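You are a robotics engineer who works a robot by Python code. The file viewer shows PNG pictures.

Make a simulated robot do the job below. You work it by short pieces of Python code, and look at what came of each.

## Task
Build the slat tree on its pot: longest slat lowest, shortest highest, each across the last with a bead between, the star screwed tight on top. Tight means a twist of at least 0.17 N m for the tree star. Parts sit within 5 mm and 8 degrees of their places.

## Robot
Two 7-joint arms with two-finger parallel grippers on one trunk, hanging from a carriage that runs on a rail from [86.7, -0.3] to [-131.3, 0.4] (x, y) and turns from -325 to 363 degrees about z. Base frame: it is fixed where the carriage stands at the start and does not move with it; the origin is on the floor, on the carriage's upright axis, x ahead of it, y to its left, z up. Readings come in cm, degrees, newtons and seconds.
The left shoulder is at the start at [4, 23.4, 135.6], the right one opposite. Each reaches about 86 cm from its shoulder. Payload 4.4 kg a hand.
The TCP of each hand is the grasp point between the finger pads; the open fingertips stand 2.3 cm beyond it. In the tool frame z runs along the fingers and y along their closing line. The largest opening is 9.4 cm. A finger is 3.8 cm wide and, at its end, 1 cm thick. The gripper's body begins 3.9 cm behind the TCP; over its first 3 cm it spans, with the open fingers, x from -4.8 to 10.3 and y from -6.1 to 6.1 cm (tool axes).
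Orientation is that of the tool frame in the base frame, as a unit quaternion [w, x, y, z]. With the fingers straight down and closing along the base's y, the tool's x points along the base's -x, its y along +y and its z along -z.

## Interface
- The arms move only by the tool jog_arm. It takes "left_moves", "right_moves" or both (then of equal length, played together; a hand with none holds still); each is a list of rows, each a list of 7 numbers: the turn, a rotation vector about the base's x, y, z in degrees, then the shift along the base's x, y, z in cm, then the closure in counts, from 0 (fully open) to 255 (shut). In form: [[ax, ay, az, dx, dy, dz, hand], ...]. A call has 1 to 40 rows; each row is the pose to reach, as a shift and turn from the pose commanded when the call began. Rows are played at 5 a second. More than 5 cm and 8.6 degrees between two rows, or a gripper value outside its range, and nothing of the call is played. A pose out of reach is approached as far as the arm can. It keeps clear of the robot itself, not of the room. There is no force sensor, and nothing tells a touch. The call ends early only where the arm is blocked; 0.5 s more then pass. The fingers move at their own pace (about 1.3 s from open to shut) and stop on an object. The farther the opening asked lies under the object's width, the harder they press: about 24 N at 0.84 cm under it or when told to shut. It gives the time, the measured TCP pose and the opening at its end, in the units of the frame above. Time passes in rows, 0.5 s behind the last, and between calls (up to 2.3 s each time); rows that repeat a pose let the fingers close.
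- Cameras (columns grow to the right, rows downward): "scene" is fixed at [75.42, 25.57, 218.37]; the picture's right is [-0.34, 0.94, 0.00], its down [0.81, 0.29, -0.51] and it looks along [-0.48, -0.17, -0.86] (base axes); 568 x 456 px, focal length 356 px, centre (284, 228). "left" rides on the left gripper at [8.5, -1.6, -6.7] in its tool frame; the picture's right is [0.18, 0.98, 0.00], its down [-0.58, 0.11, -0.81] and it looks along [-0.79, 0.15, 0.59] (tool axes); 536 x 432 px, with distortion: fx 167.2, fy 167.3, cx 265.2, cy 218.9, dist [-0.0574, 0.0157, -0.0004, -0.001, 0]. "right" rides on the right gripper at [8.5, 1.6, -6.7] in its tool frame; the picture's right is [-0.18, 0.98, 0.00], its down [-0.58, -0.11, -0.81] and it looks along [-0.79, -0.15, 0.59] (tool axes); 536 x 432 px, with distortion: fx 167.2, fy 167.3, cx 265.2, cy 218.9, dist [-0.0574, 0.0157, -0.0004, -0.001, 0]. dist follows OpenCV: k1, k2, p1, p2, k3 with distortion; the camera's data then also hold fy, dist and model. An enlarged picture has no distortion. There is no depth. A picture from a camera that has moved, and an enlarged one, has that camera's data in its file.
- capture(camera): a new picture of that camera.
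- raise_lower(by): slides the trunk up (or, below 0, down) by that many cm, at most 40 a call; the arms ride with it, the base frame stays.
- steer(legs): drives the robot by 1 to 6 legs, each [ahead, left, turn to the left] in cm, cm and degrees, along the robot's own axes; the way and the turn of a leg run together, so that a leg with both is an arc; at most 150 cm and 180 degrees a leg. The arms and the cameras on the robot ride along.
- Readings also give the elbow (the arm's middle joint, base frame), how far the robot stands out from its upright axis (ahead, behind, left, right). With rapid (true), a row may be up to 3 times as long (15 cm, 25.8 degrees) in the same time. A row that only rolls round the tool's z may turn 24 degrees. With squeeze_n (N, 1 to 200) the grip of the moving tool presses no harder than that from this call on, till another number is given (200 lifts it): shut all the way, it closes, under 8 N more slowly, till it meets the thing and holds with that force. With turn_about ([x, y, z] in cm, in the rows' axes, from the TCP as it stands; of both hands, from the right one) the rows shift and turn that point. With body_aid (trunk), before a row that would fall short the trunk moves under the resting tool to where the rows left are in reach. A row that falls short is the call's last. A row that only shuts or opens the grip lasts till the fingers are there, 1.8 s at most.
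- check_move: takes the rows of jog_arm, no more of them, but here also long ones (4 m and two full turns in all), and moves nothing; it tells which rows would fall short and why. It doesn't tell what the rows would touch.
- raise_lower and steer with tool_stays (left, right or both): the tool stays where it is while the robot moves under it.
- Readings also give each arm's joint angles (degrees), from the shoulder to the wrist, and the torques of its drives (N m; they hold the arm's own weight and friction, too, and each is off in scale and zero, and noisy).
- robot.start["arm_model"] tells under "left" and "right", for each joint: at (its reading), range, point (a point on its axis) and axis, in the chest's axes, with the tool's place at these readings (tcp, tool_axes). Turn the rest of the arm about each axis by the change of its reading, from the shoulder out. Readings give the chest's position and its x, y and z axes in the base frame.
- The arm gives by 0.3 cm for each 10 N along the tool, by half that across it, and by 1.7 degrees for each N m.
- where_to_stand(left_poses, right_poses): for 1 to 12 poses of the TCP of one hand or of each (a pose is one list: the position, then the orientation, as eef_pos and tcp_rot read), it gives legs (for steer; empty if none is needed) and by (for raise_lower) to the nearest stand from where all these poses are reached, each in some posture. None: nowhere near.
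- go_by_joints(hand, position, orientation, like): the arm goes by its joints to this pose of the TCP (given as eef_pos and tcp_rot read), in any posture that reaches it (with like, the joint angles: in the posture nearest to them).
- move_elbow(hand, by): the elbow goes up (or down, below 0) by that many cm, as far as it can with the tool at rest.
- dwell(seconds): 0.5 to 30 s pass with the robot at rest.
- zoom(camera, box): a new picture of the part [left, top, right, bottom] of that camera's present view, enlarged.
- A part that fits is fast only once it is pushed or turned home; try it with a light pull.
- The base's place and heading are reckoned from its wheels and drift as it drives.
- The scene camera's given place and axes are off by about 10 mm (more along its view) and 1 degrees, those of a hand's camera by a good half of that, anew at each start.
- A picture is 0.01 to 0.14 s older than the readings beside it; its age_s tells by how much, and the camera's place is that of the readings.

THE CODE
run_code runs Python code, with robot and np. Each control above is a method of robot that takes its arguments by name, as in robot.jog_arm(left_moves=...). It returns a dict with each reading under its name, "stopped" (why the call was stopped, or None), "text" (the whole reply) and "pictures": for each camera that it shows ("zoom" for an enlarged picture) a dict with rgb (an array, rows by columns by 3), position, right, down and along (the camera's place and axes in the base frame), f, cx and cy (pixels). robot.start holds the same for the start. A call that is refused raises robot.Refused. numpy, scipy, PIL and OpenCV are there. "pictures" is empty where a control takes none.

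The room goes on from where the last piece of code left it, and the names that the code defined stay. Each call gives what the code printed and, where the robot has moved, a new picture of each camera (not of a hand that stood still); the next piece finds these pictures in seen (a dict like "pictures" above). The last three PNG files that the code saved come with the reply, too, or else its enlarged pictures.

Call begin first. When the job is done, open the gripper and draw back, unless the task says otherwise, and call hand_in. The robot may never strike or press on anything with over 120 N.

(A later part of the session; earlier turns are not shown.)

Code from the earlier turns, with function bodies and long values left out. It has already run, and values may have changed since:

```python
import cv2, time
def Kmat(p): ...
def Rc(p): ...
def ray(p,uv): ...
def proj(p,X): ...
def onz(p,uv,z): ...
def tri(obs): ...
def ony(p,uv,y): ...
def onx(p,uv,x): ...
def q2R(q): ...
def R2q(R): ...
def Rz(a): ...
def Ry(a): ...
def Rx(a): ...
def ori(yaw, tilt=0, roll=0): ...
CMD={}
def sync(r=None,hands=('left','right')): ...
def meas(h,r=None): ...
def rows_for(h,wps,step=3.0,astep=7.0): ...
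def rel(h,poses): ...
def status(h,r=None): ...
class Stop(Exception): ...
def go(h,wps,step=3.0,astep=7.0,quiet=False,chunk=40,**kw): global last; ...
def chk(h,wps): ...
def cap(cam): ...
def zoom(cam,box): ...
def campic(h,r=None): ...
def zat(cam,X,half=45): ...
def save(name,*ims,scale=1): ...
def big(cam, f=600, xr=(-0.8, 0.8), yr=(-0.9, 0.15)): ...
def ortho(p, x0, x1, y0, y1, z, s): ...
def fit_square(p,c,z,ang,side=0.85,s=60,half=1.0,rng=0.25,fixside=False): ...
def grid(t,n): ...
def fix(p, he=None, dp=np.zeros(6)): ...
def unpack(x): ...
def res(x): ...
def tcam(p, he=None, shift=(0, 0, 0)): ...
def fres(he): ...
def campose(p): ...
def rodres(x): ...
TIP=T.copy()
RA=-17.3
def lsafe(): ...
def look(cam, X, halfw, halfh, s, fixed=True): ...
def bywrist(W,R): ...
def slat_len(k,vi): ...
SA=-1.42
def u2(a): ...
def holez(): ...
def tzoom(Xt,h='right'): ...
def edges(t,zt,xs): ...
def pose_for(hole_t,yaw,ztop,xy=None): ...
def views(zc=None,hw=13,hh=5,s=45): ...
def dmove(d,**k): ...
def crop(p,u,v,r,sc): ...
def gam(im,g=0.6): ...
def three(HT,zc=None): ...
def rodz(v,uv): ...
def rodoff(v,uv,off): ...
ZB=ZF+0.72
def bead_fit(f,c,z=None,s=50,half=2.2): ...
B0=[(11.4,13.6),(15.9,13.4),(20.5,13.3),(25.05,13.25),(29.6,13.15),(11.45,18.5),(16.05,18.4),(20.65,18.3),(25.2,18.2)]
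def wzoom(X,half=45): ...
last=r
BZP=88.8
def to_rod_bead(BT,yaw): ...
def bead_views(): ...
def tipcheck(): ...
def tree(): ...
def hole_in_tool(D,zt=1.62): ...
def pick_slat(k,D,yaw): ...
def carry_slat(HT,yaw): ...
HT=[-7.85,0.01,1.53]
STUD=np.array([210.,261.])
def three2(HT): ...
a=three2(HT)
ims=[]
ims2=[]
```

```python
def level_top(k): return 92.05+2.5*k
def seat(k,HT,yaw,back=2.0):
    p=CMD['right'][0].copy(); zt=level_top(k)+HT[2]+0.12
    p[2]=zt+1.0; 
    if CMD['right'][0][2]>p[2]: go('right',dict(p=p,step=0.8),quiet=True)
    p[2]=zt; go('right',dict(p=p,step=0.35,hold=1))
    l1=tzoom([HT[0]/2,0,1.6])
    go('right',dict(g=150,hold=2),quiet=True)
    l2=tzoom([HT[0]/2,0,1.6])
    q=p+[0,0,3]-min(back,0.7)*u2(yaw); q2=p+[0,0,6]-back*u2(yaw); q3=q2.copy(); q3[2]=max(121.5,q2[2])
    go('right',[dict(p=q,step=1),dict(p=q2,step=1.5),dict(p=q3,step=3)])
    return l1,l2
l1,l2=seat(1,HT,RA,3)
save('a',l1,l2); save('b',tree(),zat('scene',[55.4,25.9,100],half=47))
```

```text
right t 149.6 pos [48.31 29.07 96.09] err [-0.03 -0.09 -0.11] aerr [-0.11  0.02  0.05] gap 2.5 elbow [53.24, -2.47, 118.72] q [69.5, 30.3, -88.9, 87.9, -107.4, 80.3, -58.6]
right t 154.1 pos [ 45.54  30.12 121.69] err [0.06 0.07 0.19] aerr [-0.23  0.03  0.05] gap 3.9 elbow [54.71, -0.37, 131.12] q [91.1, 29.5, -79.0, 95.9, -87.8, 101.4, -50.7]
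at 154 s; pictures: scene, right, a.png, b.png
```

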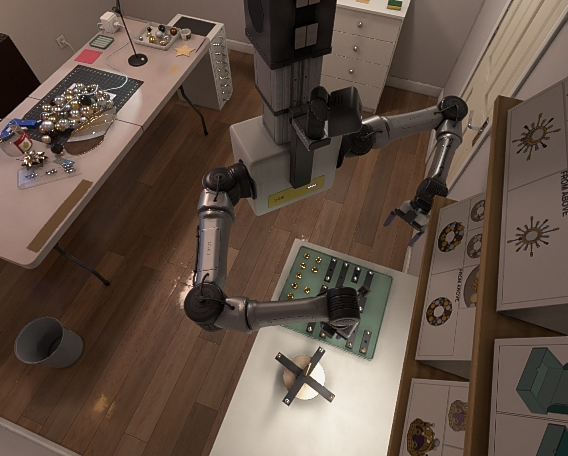

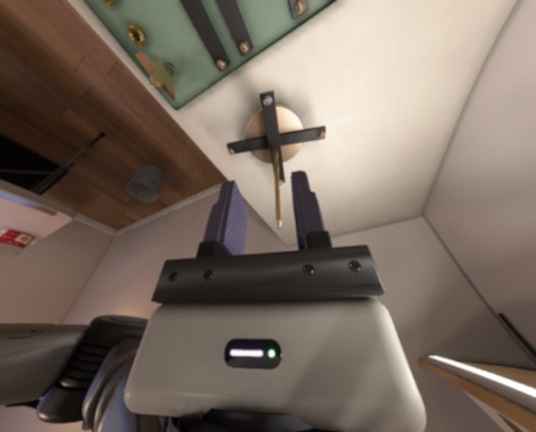

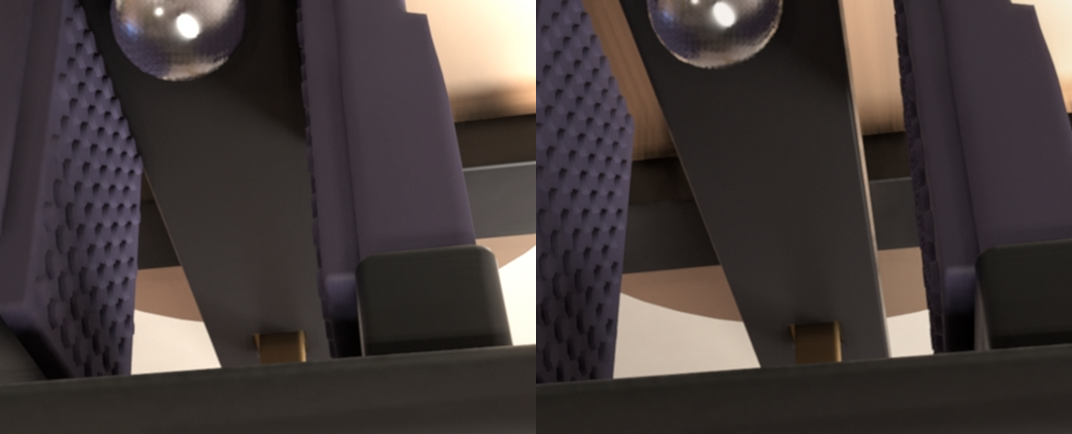

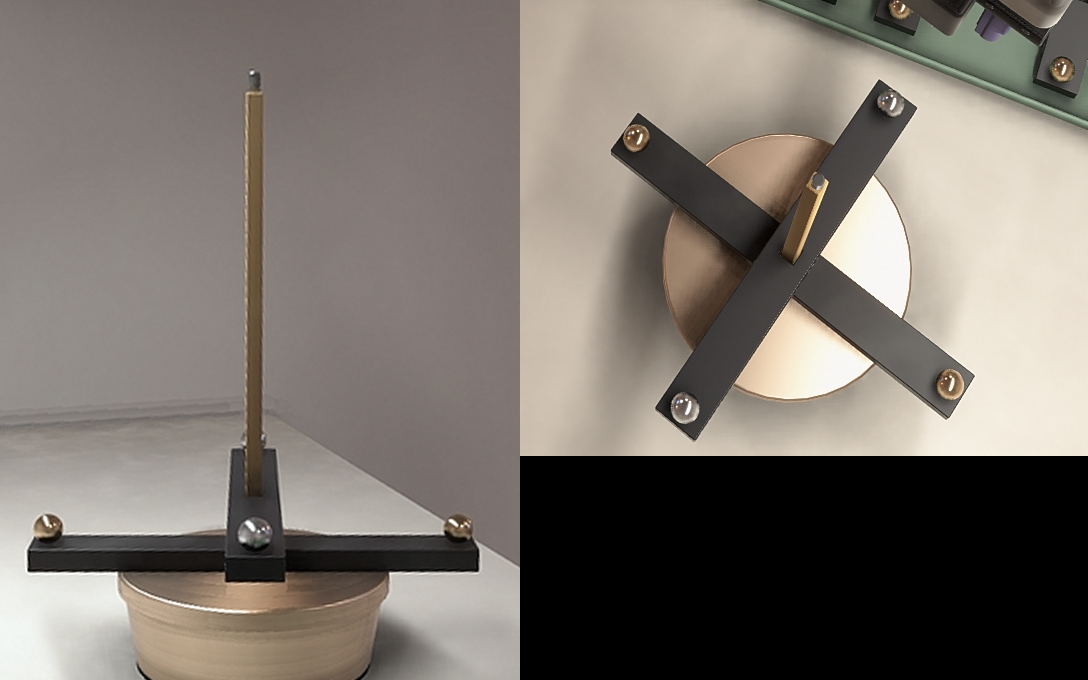

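```python
def pick_bead(j,dx=0.0,tilt=0,yaw=-1.4):
    global last
    c=np.array([*B0[j],0.]); R=ori(yaw,tilt)
    go('right',[dict(p=[40,22,121.5],g=148),dict(p=[max(27,c[0]),19,110],R=R),dict(p=c+[0,0,100])],astep=8.4,quiet=True)
    if last['right_elbow'][2]<118: last=robot.move_elbow(hand='right',by=min(8,121-last['right_elbow'][2]))
    go('right',dict(p=c+[0,0,93.5],hold=2),step=2.2)
    z=wzoom([*B0[j],ZB]); b,e,im=bead_fit(fix(z),B0[j]); print('bead seen',b,e)
    if b is None or np.linalg.norm(b[:2]-B0[j])>0.5 or abs(min(e)-2.58)>0.15: save('a',z,im); raise Stop('bead not where expected')
    c[:2]=(b[:2]+np.array(B0[j]))/2
    go('right',dict(p=c+[0,0,BZP],hold=2),step=1.2,quiet=True)
    z1=tzoom([0,0,1.88]); c1,e1,im1=bead_fit(tcam(z1),[0,0],1.88); print('before',c1,e1,'z',campose(z1)[0][2],last['right_eef_pos'][2])
    go('right',dict(g=255,hold=3),quiet=True)
    go('right',dict(p=c+[0,0,94],hold=1),step=1.5)
    z2=tzoom([0,0,1.88])
    if not 2.2<last['right_finger_gap']<2.65 or abs(c1[0])>0.35: save('a',z1,z2); raise Stop('bead grip')
    return [c1[0],-0.02,1.88],z1,z2
def thread_bead(BT,dz=3.0):
    to_rod_bead(BT,RA+90)
    l,o=bead_views()
    dmove([0,0,-dz],step=0.35)
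    o2=tzoom([0,0,1.0])
    return gam(l['rgb'],.7),gam(o['rgb'][:,100:436],.7),gam(o2['rgb'][:,100:436],.7)
BT,z1,z2=pick_bead(8)
save('a',z2['rgb'][:,100:436],*thread_bead(BT))
```

```text
right t 159.4 pos [25.28 18.18 93.47] err [ 0.08 -0.02 -0.03] aerr [-0.12 -0.11  0.02] gap 3.9 elbow [51.92, 0.58, 116.99] q [69.6, 24.8, -108.2, 124.5, -120.8, 79.9, -27.8]
bead seen [25.16 18.17 86.92] [2.55 2.95]
before [-0.1   0.14  1.88] [2.63 3.48] z 88.64647437843433 88.76
right t 163.7 pos [25.21 18.19 93.96] err [ 0.03  0.   -0.04] aerr [-0.23 -0.11  0.02] gap 2.38 elbow [51.8, 0.34, 116.87] q [69.6, 24.8, -107.4, 125.1, -120.3, 80.9, -27.6]
right t 168.7 pos [ 55.57  26.91 118.96] err [-0.03  0.09  0.21] aerr [0.02 0.16 0.05] gap 2.38 elbow [55.97, -5.71, 132.22] q [92.8, 37.7, -86.7, 88.5, -87.8, 95.0, -156.4]
right t 170.9 pos [ 55.64  26.86 115.81] err [0.04 0.04 0.06] aerr [0.   0.   0.05] gap 2.38 elbow [55.94, -5.56, 130.87] q [90.2, 37.9, -87.6, 89.1, -89.8, 92.5, -156.3]
at 171 s; pictures: scene, right, a.png
```

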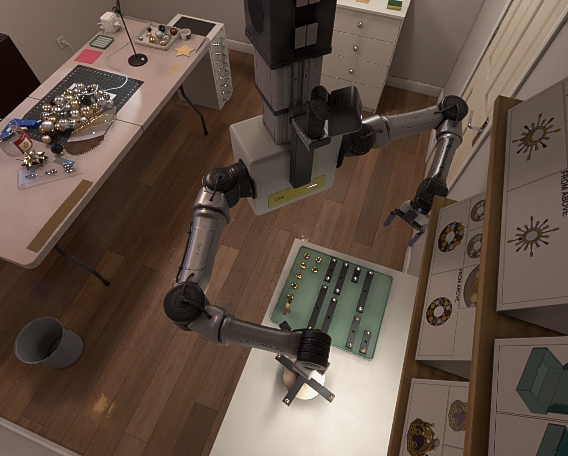

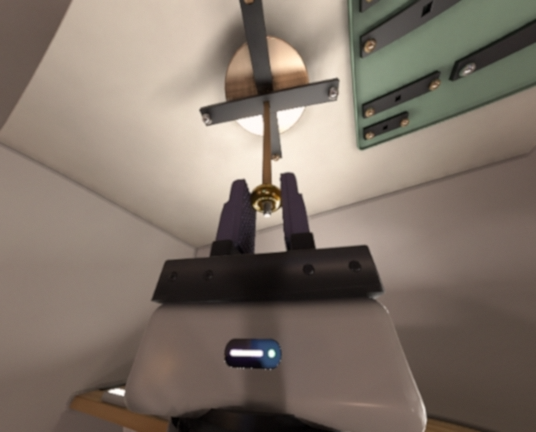

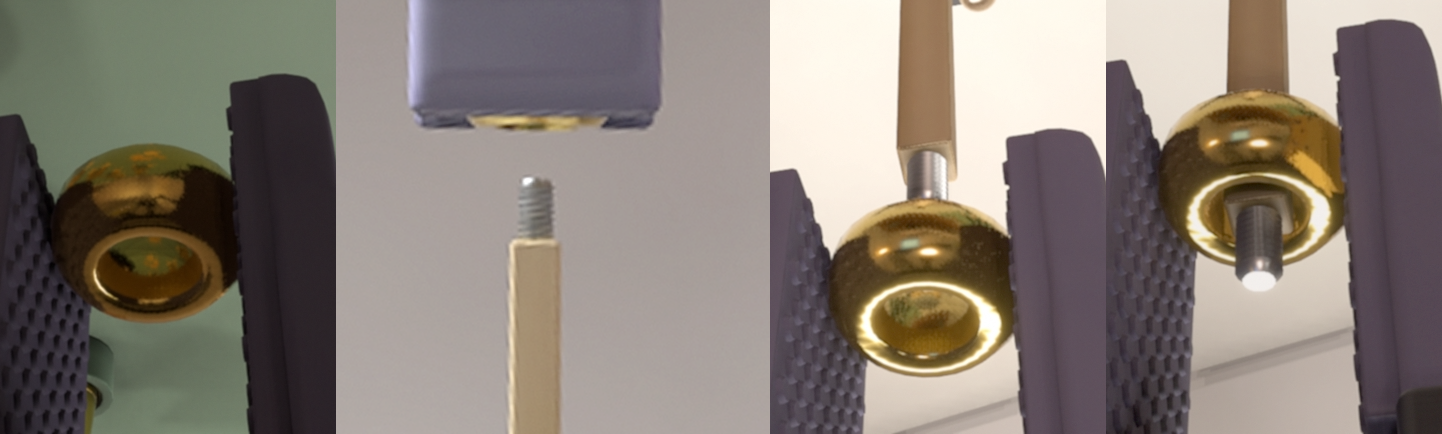

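```python
def finish_bead(k):
    # k: the level of the slat under this bead
    zt=max(112.55,level_top(k)+0.7+1.88+0.12); p=CMD['right'][0].copy(); p[2]=zt
    go('right',dict(p=p,step=0.7,hold=1),quiet=True)
    go('right',dict(g=160,hold=2),quiet=True)
    p[2]=121.5; go('right',dict(p=p,hold=1),step=1.5,quiet=True)
    return tree()
t=finish_bead(1)
X,hz,im=pick_slat('G0',7.3,SA)
def resolve(X,D):
    # weigh the seen hole against the planned grip
    e=(X[0]-0.03)+D; return [-D+0.4*e,X[1],1.62+0.6*e/1.92]
HT=resolve(X,7.3); print(HT)
carry_slat(HT,RA+90)
save('a',t); save('b',*three2(HT))
```

```text
right t 180.4 pos [23.4  24.34 92.03] err [0.02 0.07 0.03] aerr [0.   0.   0.04] gap 3.88 elbow [48.67, 5.55, 116.97] q [70.3, 15.7, -108.1, 113.0, -117.2, 77.2, -30.0]
hole seen [30.81 24.26 87.32] 0.8515946342745635 expected [30.68 24.08]
right t 181.7 pos [23.37 24.24 89.04] err [-0.01 -0.03  0.19] aerr [0.   0.   0.27] gap 3.88 elbow [47.91, 5.5, 115.22] q [67.5, 15.2, -109.9, 109.4, -120.0, 74.9, -31.2]
right t 183.3 pos [23.37 24.25 89.03] err [-0.01 -0.02  0.18] aerr [-0.11  0.12  0.16] gap 2.48 elbow [47.91, 5.5, 115.22] q [67.5, 15.2, -109.9, 109.4, -120.0, 74.9, -31.2]
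right t 184.6 pos [23.4  24.18 92.91] err [ 0.02 -0.09 -0.09] aerr [-0.11  0.12  0.16] gap 2.48 elbow [48.82, 5.93, 117.69] q [71.5, 15.8, -108.1, 114.0, -116.1, 77.4, -29.4]
hole in tool [-7.41  0.04  1.62] [-7.4   0.04  1.62] 0.8165377650423902
[np.float64(-7.353375799785362), np.float64(0.0367446329937481), np.float64(1.5783001564176855)]
right t 190.9 pos [ 53.52  20.01 118.98] err [0.02 0.12 0.06] aerr [-0.12 -0.23  0.21] gap 2.48 elbow [56.87, -12.24, 131.02] q [90.8, 47.8, -83.3, 104.2, -87.8, 97.1, -151.0]
at 191 s; pictures: scene, right, a.png, b.png
```

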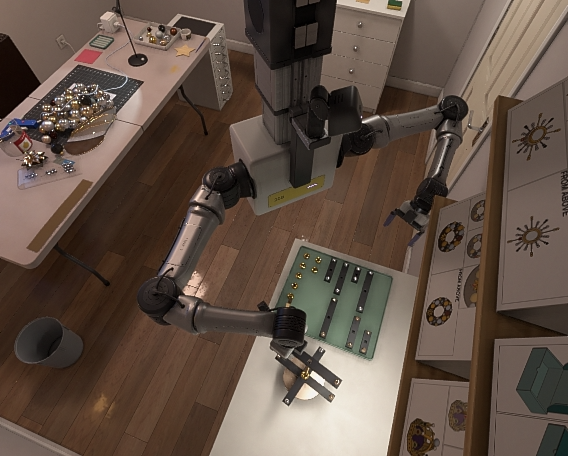

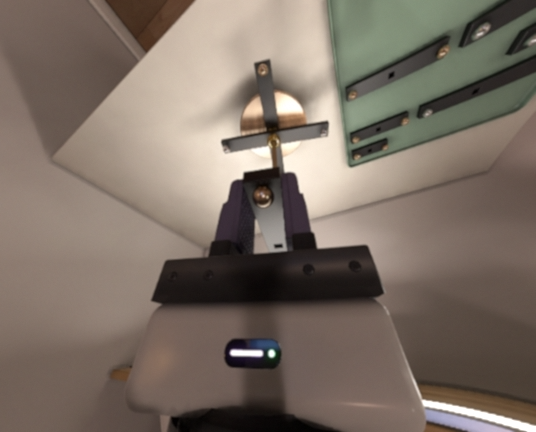

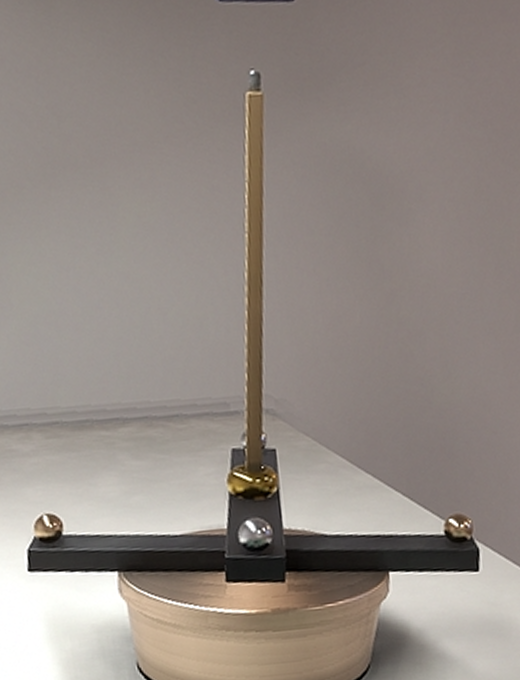

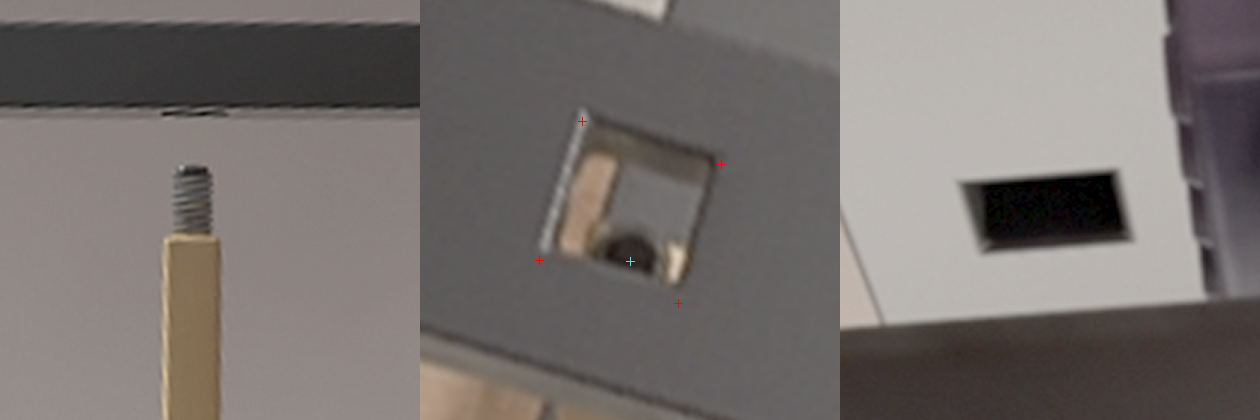

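```python
def thread_slat(HT,corr):
    dmove([corr[0],corr[1],0],step=0.6)
    dmove([0,0,-1.5]); a=three2(HT)
    dmove([0,0,-1.4],step=0.3); b=three2(HT)
    save('a',np.concatenate([np.concatenate(a,1),np.concatenate(b,1)],0),scale=0.8)
thread_slat(HT,[0.05,0.01])
```

```text
right t 191.4 pos [ 53.58  20.07 118.94] err [0.03 0.17 0.02] aerr [-0.12 -0.23  0.21] gap 2.48 elbow [56.87, -12.24, 131.02] q [90.7, 47.8, -83.3, 104.0, -87.9, 97.1, -151.2]
right t 192.4 pos [ 53.66  19.97 117.42] err [ 0.11  0.07 -0.  ] aerr [-0.28 -0.2   0.21] gap 2.48 elbow [56.7, -12.37, 130.41] q [89.3, 48.1, -83.8, 104.3, -89.1, 95.8, -151.3]
right t 193.6 pos [ 53.63  20.02 116.03] err [0.08 0.12 0.01] aerr [-0.12 -0.23  0.31] gap 2.48 elbow [56.95, -12.42, 129.51] q [88.0, 48.1, -84.3, 104.6, -90.4, 94.6, -151.2]
at 194 s; pictures: scene, right, a.png
```

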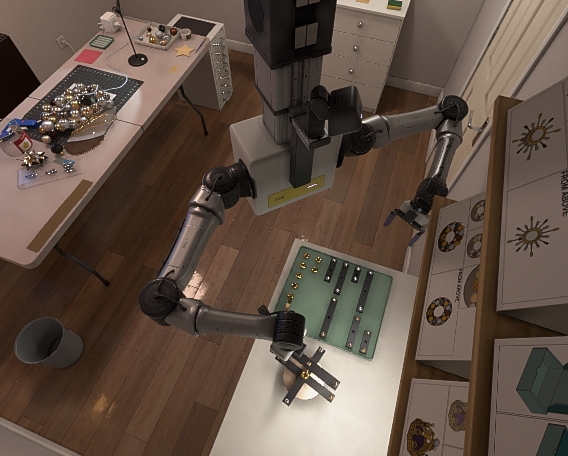

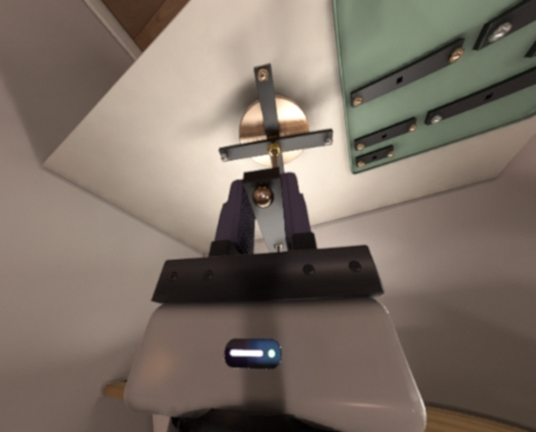

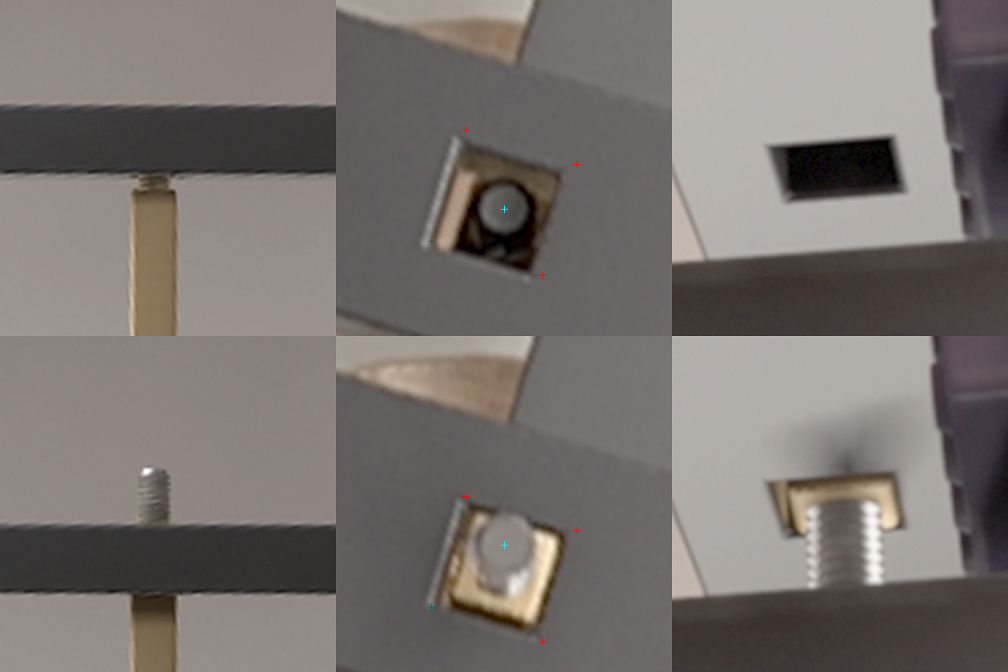

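```python
dmove([-0.02,0.05,-5],step=0.8)
l1,l2=seat(2,HT,RA+90,3); t=tree()
B0[2]=(20.5,13.33); B0[3]=(25.1,13.22)
BT,z1,z2=pick_bead(2)
save('a',t,np.concatenate([l1['rgb'][::2,::2],l2['rgb'][::2,::2]],0))
save('b',z2['rgb'][:,100:436],*thread_bead(BT))
```

```text
right t 195.4 pos [ 53.59  19.92 111.05] err [ 0.06 -0.03  0.03] aerr [-0.12 -0.23  0.15] gap 2.48 elbow [57.15, -12.38, 127.56] q [83.4, 48.2, -86.0, 104.5, -94.6, 90.3, -151.4]
right t 199.6 pos [53.57 20.   98.66] err [ 0.04  0.05 -0.09] aerr [-0.09 -0.07  0.21] gap 2.48 elbow [56.02, -11.81, 122.04] q [73.1, 45.7, -91.6, 98.8, -104.1, 78.5, -153.0]
right t 204.2 pos [ 52.62  17.19 121.7 ] err [-0.01  0.11  0.2 ] aerr [-0.09 -0.07  0.21] gap 3.89 elbow [57.09, -14.85, 132.34] q [94.3, 51.8, -82.5, 109.2, -84.0, 99.5, -149.6]
right t 209.6 pos [20.43 13.42 93.51] err [-0.07  0.09  0.01] aerr [-0.23  0.    0.02] gap 3.89 elbow [50.41, 0.55, 114.4] q [65.0, 22.8, -110.9, 132.7, -127.5, 85.1, -17.3]
bead seen [20.5  13.42 86.92] [2.58 2.99]
before [0.08 0.05 1.88] [2.6  3.44] z 88.75212326275994 88.91
right t 213.6 pos [20.55 13.54 94.1 ] err [0.05 0.16 0.1 ] aerr [-0.23  0.    0.02] gap 2.37 elbow [50.05, 0.85, 115.02] q [66.2, 22.6, -110.6, 133.3, -126.3, 85.2, -16.9]
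right t 218.5 pos [ 55.69  26.96 118.76] err [ 0.04 -0.04  0.01] aerr [-0.44 -0.18 -0.11] gap 2.37 elbow [56.15, -5.45, 131.64] q [92.1, 37.2, -85.6, 88.1, -88.5, 96.1, -156.4]
right t 220.7 pos [ 55.7   27.09 115.7 ] err [ 0.05  0.09 -0.05] aerr [-0.34 -0.11 -0.11] gap 2.37 elbow [56.35, -5.14, 130.18] q [89.5, 37.4, -86.5, 88.4, -90.5, 93.5, -156.4]
at 221 s; pictures: scene, right, a.png, b.png
```

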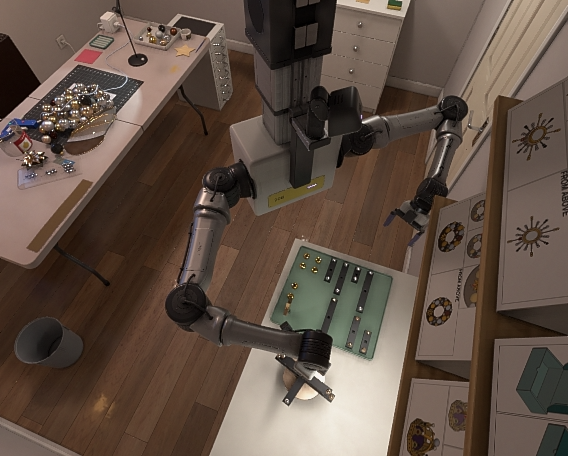

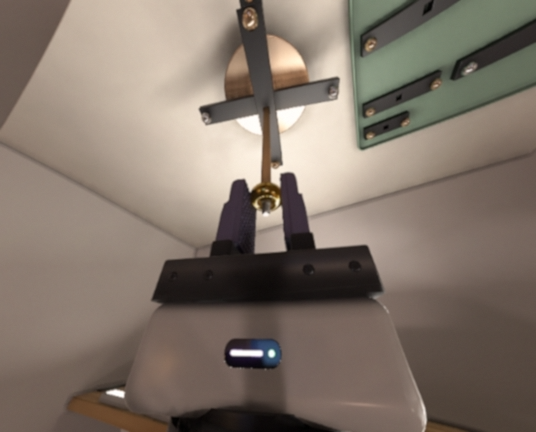

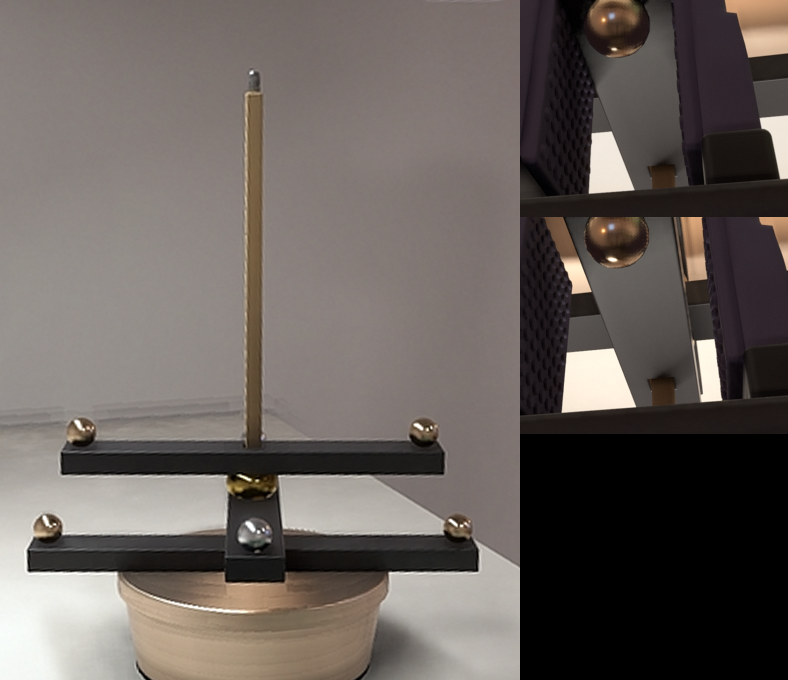

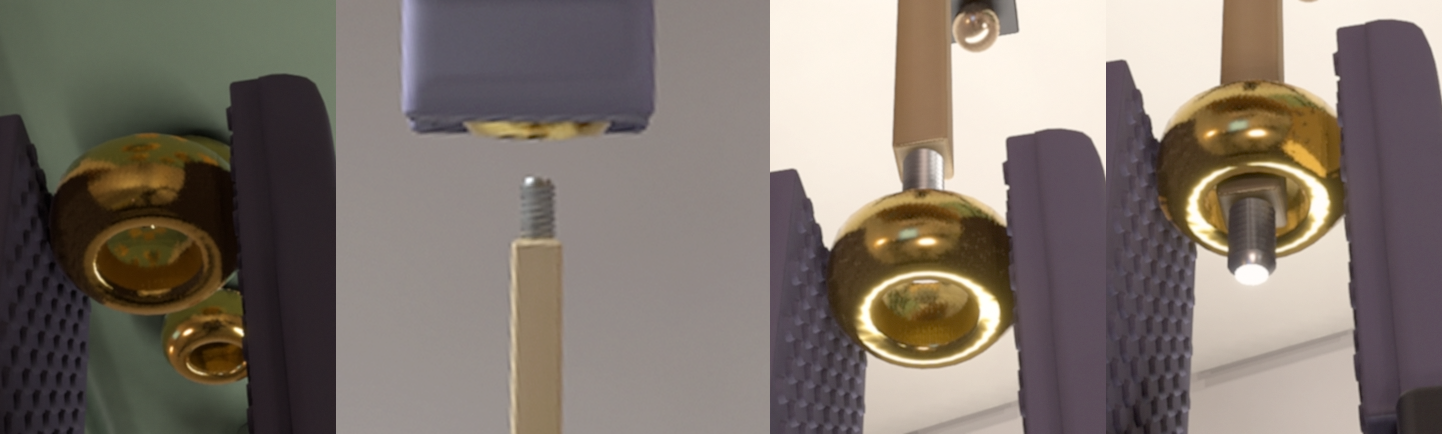

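```python
t=finish_bead(2)
X,hz,im=pick_slat('S3',7.4,SA-180)
HT=resolve(X,7.4); print(HT)
carry_slat(HT,RA)
save('a',t); save('b',*three2(HT))
```

```text
right t 233.1 pos [25.41 39.4  91.99] err [ 0.08  0.14 -0.01] aerr [0.12 0.23 0.39] gap 3.88 elbow [41.96, 12.2, 115.35] q [67.2, 1.6, -96.9, 79.8, -111.5, 79.2, 128.0]
hole seen [18.01 39.45 87.32] 0.8672852073121051 expected [17.94 39.44]
right t 234.3 pos [25.38 39.26 88.78] err [ 0.05  0.   -0.07] aerr [0.12 0.11 0.39] gap 3.88 elbow [41.48, 12.11, 113.8] q [64.6, 0.8, -98.3, 76.5, -113.3, 76.5, 126.7]
right t 235.9 pos [25.36 39.29 88.78] err [ 0.03  0.03 -0.07] aerr [ 0.11 -0.    0.04] gap 2.5 elbow [41.48, 12.11, 113.8] q [64.6, 0.8, -98.3, 76.5, -113.3, 76.5, 126.9]
right t 237.0 pos [25.57 39.41 93.08] err [0.24 0.15 0.08] aerr [ 0.11 -0.    0.04] gap 2.5 elbow [42.62, 12.19, 116.37] q [68.6, 1.9, -97.1, 81.2, -110.3, 79.6, 129.0]
hole in tool [-7.88 -0.02  1.62] [-7.88 -0.03  1.62] 0.8896338681627408
[np.float64(-7.6052826786417285), np.float64(-0.026074881134446542), np.float64(1.4596229073111497)]
right t 247.0 pos [ 48.34  29.2  118.88] err [-0.05 -0.    0.08] aerr [0.02 0.11 0.05] gap 2.5 elbow [55.25, -2.42, 130.36] q [89.3, 32.5, -81.1, 95.2, -89.7, 98.5, -54.8]
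at 247 s; pictures: scene, right, a.png, b.png
```

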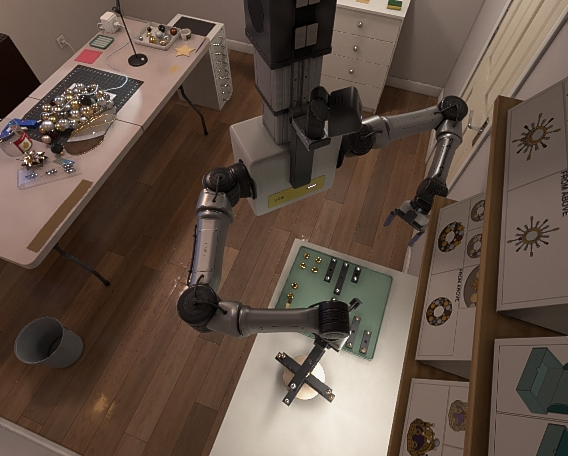

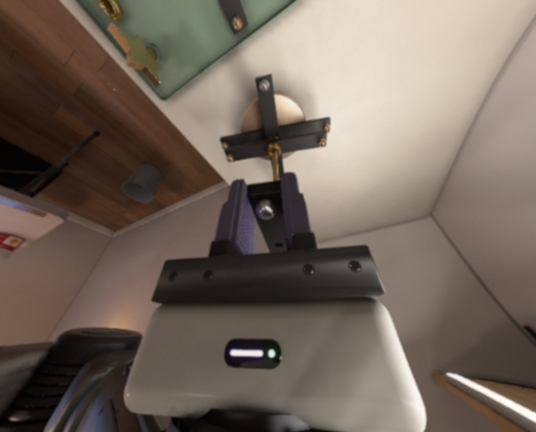

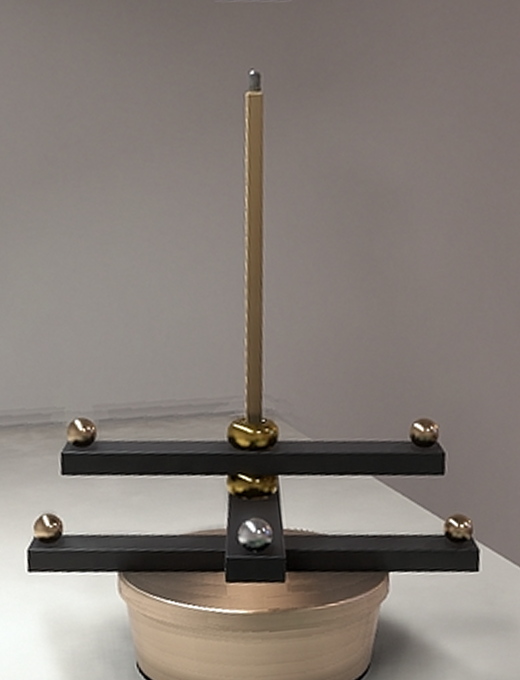

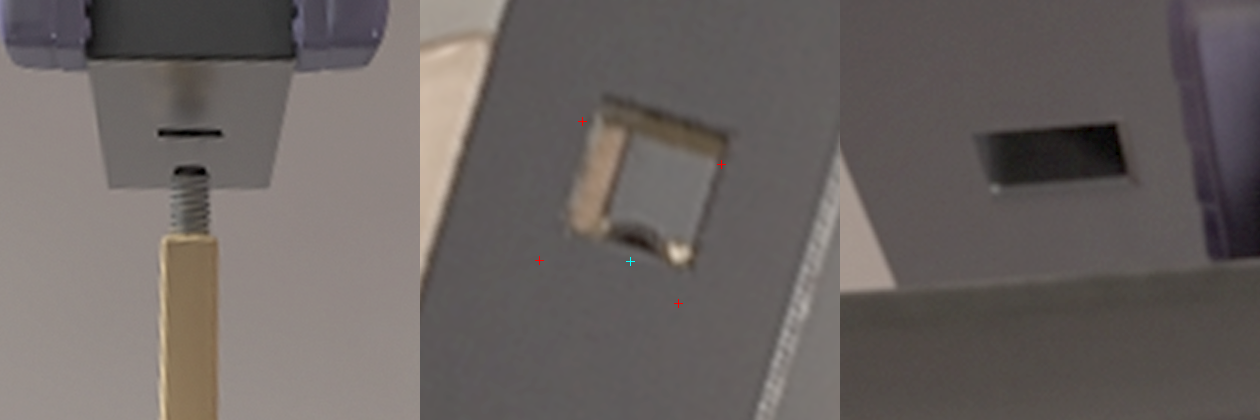

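```python
lv=look('left',TIP,3,3,70)
n=rodoff(lv,(190,57),8.6+0.3); m=rodoff(lv,(190,133),0.3); fr=rodoff(lv,(190,188),-8.6+0.3); tp=rodoff(lv,(190,167),0)
print(n,m,fr,tp); sag=np.degrees(np.arctan2(n[2]-fr[2],17.2)); print('sag',sag,'gap',m[2]-tp[2])
# the same for the level second slat
print('ref',np.degrees(np.arctan2(rodoff(lv,(190,60),10.4)[2]-rodoff(lv,(190,155),-10.4)[2],20.8)))
```

```text
[ 47.22  29.79 116.83] [ 55.42  27.2  116.44] [ 63.62  24.61 116.11] [ 55.71  27.11 115.98]
sag 2.406742510541781 gap 0.46578923059139754
ref -0.24024224730372545
at 247 s; pictures: 373_zoom.png
```

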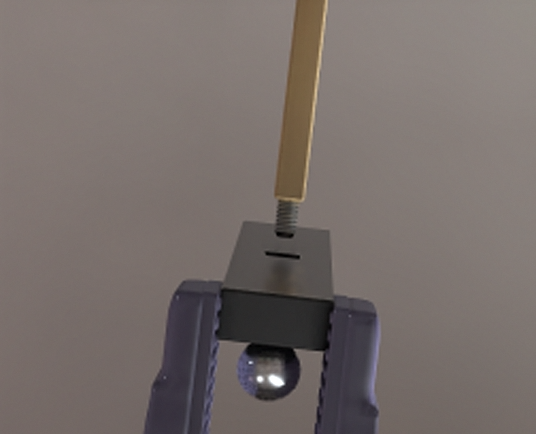

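```python
HT=[-7.31,-0.03+0.05,1.70]
R=ori(RA,-2.5); p=np.array([TIP[0],TIP[1],TIP[2]+1.8])-R@np.array(HT)
go('right',dict(p=p,R=R,hold=2))
save('b',*three2(HT))
```

```text
right t 247.7 pos [ 48.72  29.11 118.79] err [0.12 0.02 0.07] aerr [-0.17  0.21 -0.08] gap 2.5 elbow [55.23, -2.22, 130.71] q [89.8, 32.3, -82.1, 95.4, -91.3, 99.3, -54.5]
at 248 s; pictures: scene, b.png
```

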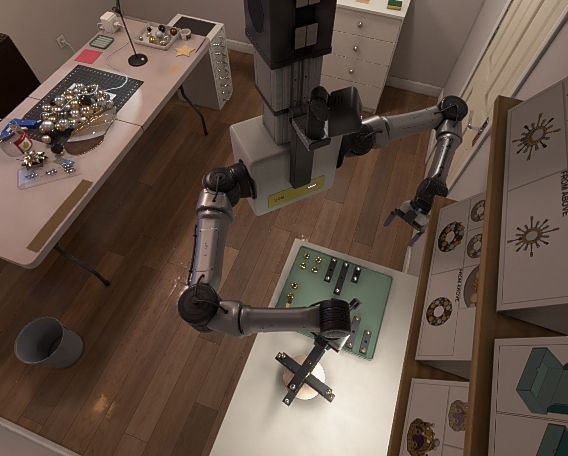

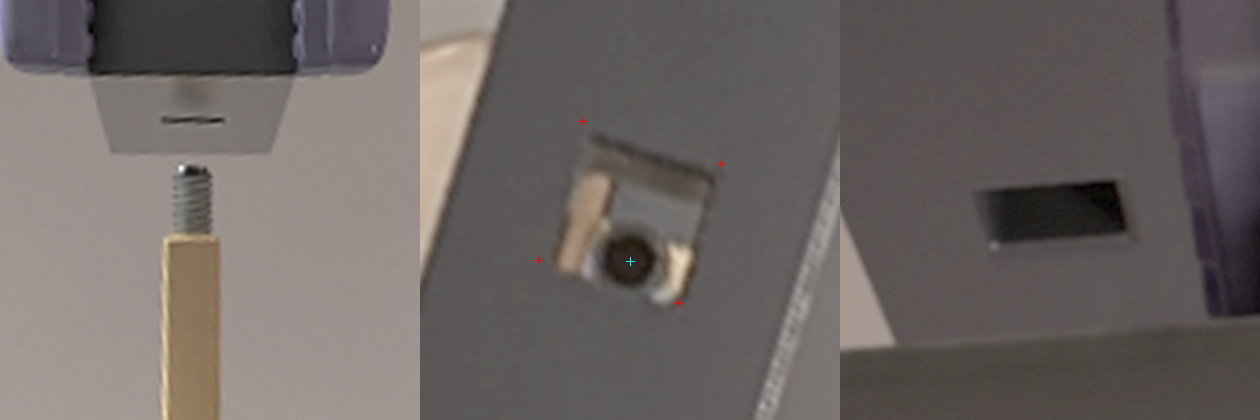

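```python
thread_slat(HT,[-0.05,0.0])
```

```text
right t 248.2 pos [ 48.7   29.12 118.8 ] err [0.15 0.03 0.08] aerr [-0.05  0.19 -0.08] gap 2.5 elbow [55.23, -2.22, 130.71] q [89.8, 32.3, -82.0, 95.4, -91.3, 99.3, -54.5]
right t 249.2 pos [ 48.44  29.17 117.32] err [-0.11  0.08  0.1 ] aerr [-0.05  0.19 -0.08] gap 2.5 elbow [55.29, -2.27, 129.76] q [88.5, 32.4, -82.7, 95.9, -92.5, 98.1, -54.3]
right t 250.5 pos [ 48.67  29.19 115.9 ] err [0.12 0.1  0.08] aerr [-0.17  0.21 -0.08] gap 2.5 elbow [55.35, -2.17, 128.58] q [87.3, 32.5, -83.2, 95.8, -93.6, 97.0, -54.4]
at 251 s; pictures: scene, right, a.png
```

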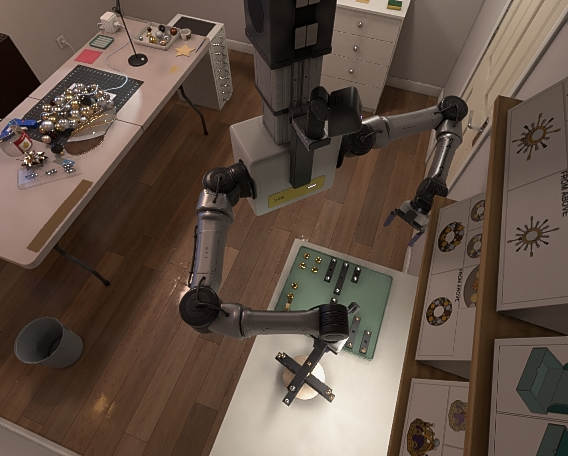

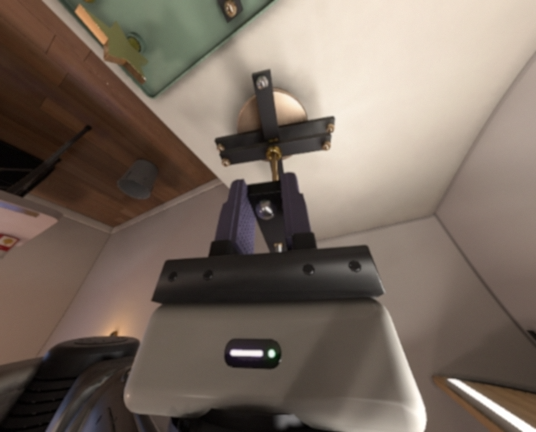

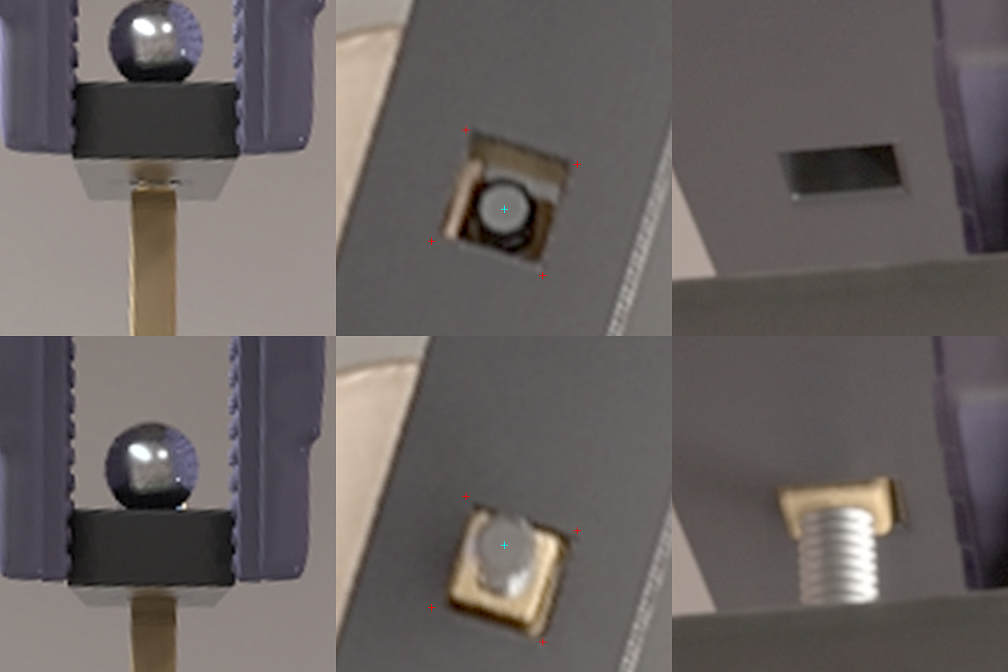

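```python
def eff(HT): return [HT[0],HT[1],-(CMD['right'][1]@np.array(HT))[2]]
dmove([-0.02,-0.04,-5],step=0.8)
l1,l2=seat(3,eff(HT),RA,3); t=tree()
BT,z1,z2=pick_bead(6)
save('a',t,np.concatenate([l1['rgb'][::2,::2],l2['rgb'][::2,::2]],0))
save('b',z2['rgb'][:,100:436],*thread_bead(BT))
```

```text
right t 252.4 pos [ 48.65  29.16 110.8 ] err [ 0.12  0.11 -0.02] aerr [-0.06  0.19  0.05] gap 2.5 elbow [55.11, -2.65, 126.25] q [83.2, 32.6, -85.3, 95.8, -97.5, 93.0, -54.6]
right t 256.0 pos [ 48.57  29.01 100.98] err [ 0.04 -0.04 -0.07] aerr [-0.17  0.21  0.05] gap 2.5 elbow [54.34, -2.48, 121.43] q [75.1, 31.5, -89.2, 92.3, -104.9, 84.9, -55.8]
right t 260.3 pos [ 45.59  29.93 121.36] err [-0.07 -0.01 -0.14] aerr [-0.05  0.19 -0.08] gap 3.91 elbow [54.8, -0.43, 131.43] q [91.1, 29.4, -79.7, 96.9, -89.4, 102.2, -50.0]
right t 265.5 pos [16.1  18.46 93.64] err [0.05 0.06 0.14] aerr [-0.11  0.    0.14] gap 3.91 elbow [46.63, 8.81, 117.26] q [71.0, 9.5, -113.6, 124.7, -120.8, 80.3, -11.6]
bead seen [16.08 18.44 86.92] [2.59 3.  ]
before [0.12 0.07 1.88] [2.57 3.37] z 88.85884357200194 88.87
right t 269.7 pos [16.24 18.46 93.99] err [ 0.18  0.04 -0.01] aerr [-0.11  0.12  0.25] gap 2.38 elbow [46.65, 8.5, 117.19] q [71.1, 9.8, -113.0, 125.2, -120.5, 80.8, -11.8]
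right t 274.5 pos [ 55.57  27.13 118.72] err [-0.09  0.09 -0.03] aerr [ 0.02  0.16 -0.11] gap 2.38 elbow [55.73, -5.48, 133.23] q [95.5, 37.4, -91.4, 88.2, -85.6, 92.1, -156.6]
right t 276.8 pos [ 55.7   26.99 115.79] err [ 0.04 -0.05  0.04] aerr [-0.14  0.18 -0.11] gap 2.38 elbow [56.0, -5.54, 132.09] q [92.9, 37.6, -92.2, 88.6, -87.5, 89.7, -156.5]
at 277 s; pictures: scene, right, a.png, b.png
```

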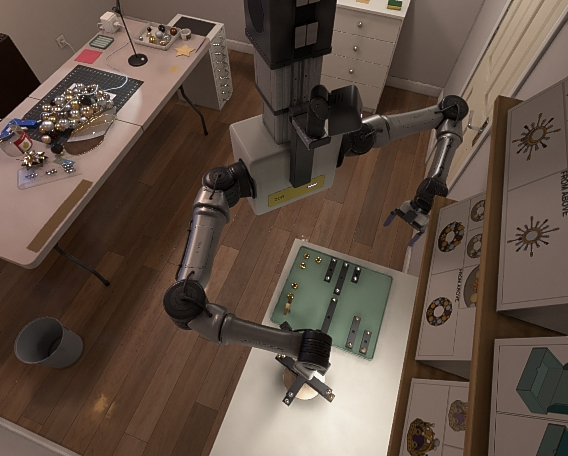

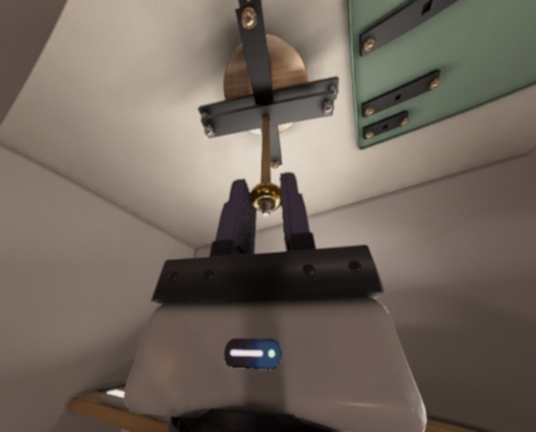

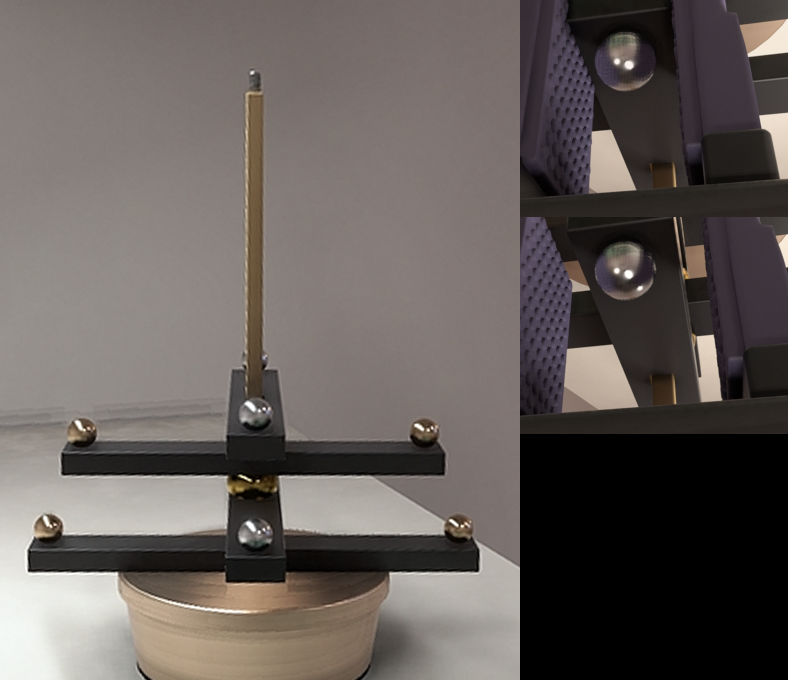

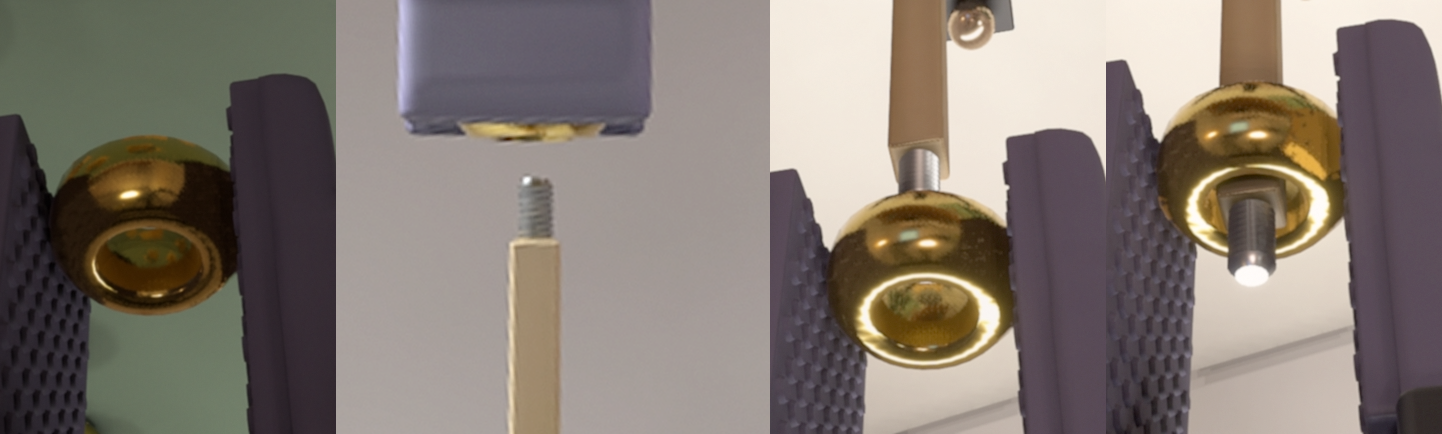

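```python
t=finish_bead(3)
X,hz,im=pick_slat('G1',6.5,SA)
def resolve(X,D):
    e=(X[0]-0.03)+D; return [-D+0.2*e,X[1],1.62+0.8*e/1.85]
HT=resolve(X,6.5); print(HT)
carry_slat(HT,RA+90)
save('a',t,look('left',TIP,9,3,40)); save('b',*three2(HT))
```

```text
right t 286.1 pos [26.   29.14 91.95] err [-0.11 -0.06 -0.05] aerr [-0.23 -0.11  0.27] gap 3.86 elbow [47.9, 8.18, 119.92] q [74.9, 12.2, -110.3, 102.6, -110.5, 71.4, -37.0]
hole seen [32.59 29.   87.32] 0.8397624412825208 expected [32.61 29.03]
right t 287.1 pos [26.05 29.27 88.8 ] err [-0.06  0.07 -0.05] aerr [-0.23 -0.11  0.27] gap 3.86 elbow [47.36, 8.32, 117.92] q [71.9, 11.3, -111.9, 98.9, -112.9, 69.2, -38.1]
right t 288.7 pos [26.05 29.27 88.79] err [-0.06  0.07 -0.06] aerr [-0.23 -0.11  0.27] gap 2.49 elbow [47.43, 8.12, 117.96] q [71.9, 11.3, -111.9, 98.9, -112.9, 69.1, -38.2]
right t 289.7 pos [25.99 29.43 93.12] err [-0.12  0.23  0.12] aerr [-0.23 -0.11  0.27] gap 2.49 elbow [48.11, 8.37, 120.91] q [76.5, 12.2, -110.3, 103.6, -109.1, 71.5, -36.6]
hole in tool [-6.96 -0.02  1.62] [-6.25  0.07  1.62] 0.7934718067842852
[np.float64(-6.456355532953863), np.float64(0.07485315349575544), np.float64(1.7143664152348923)]
right t 295.8 pos [ 53.87  20.75 119.04] err [ 0.07  0.02 -0.02] aerr [-0.25 -0.04  0.05] gap 2.49 elbow [57.05, -11.95, 132.11] q [94.1, 46.9, -87.7, 102.3, -86.1, 94.8, -151.7]
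at 296 s; pictures: scene, right, a.png, b.png
```

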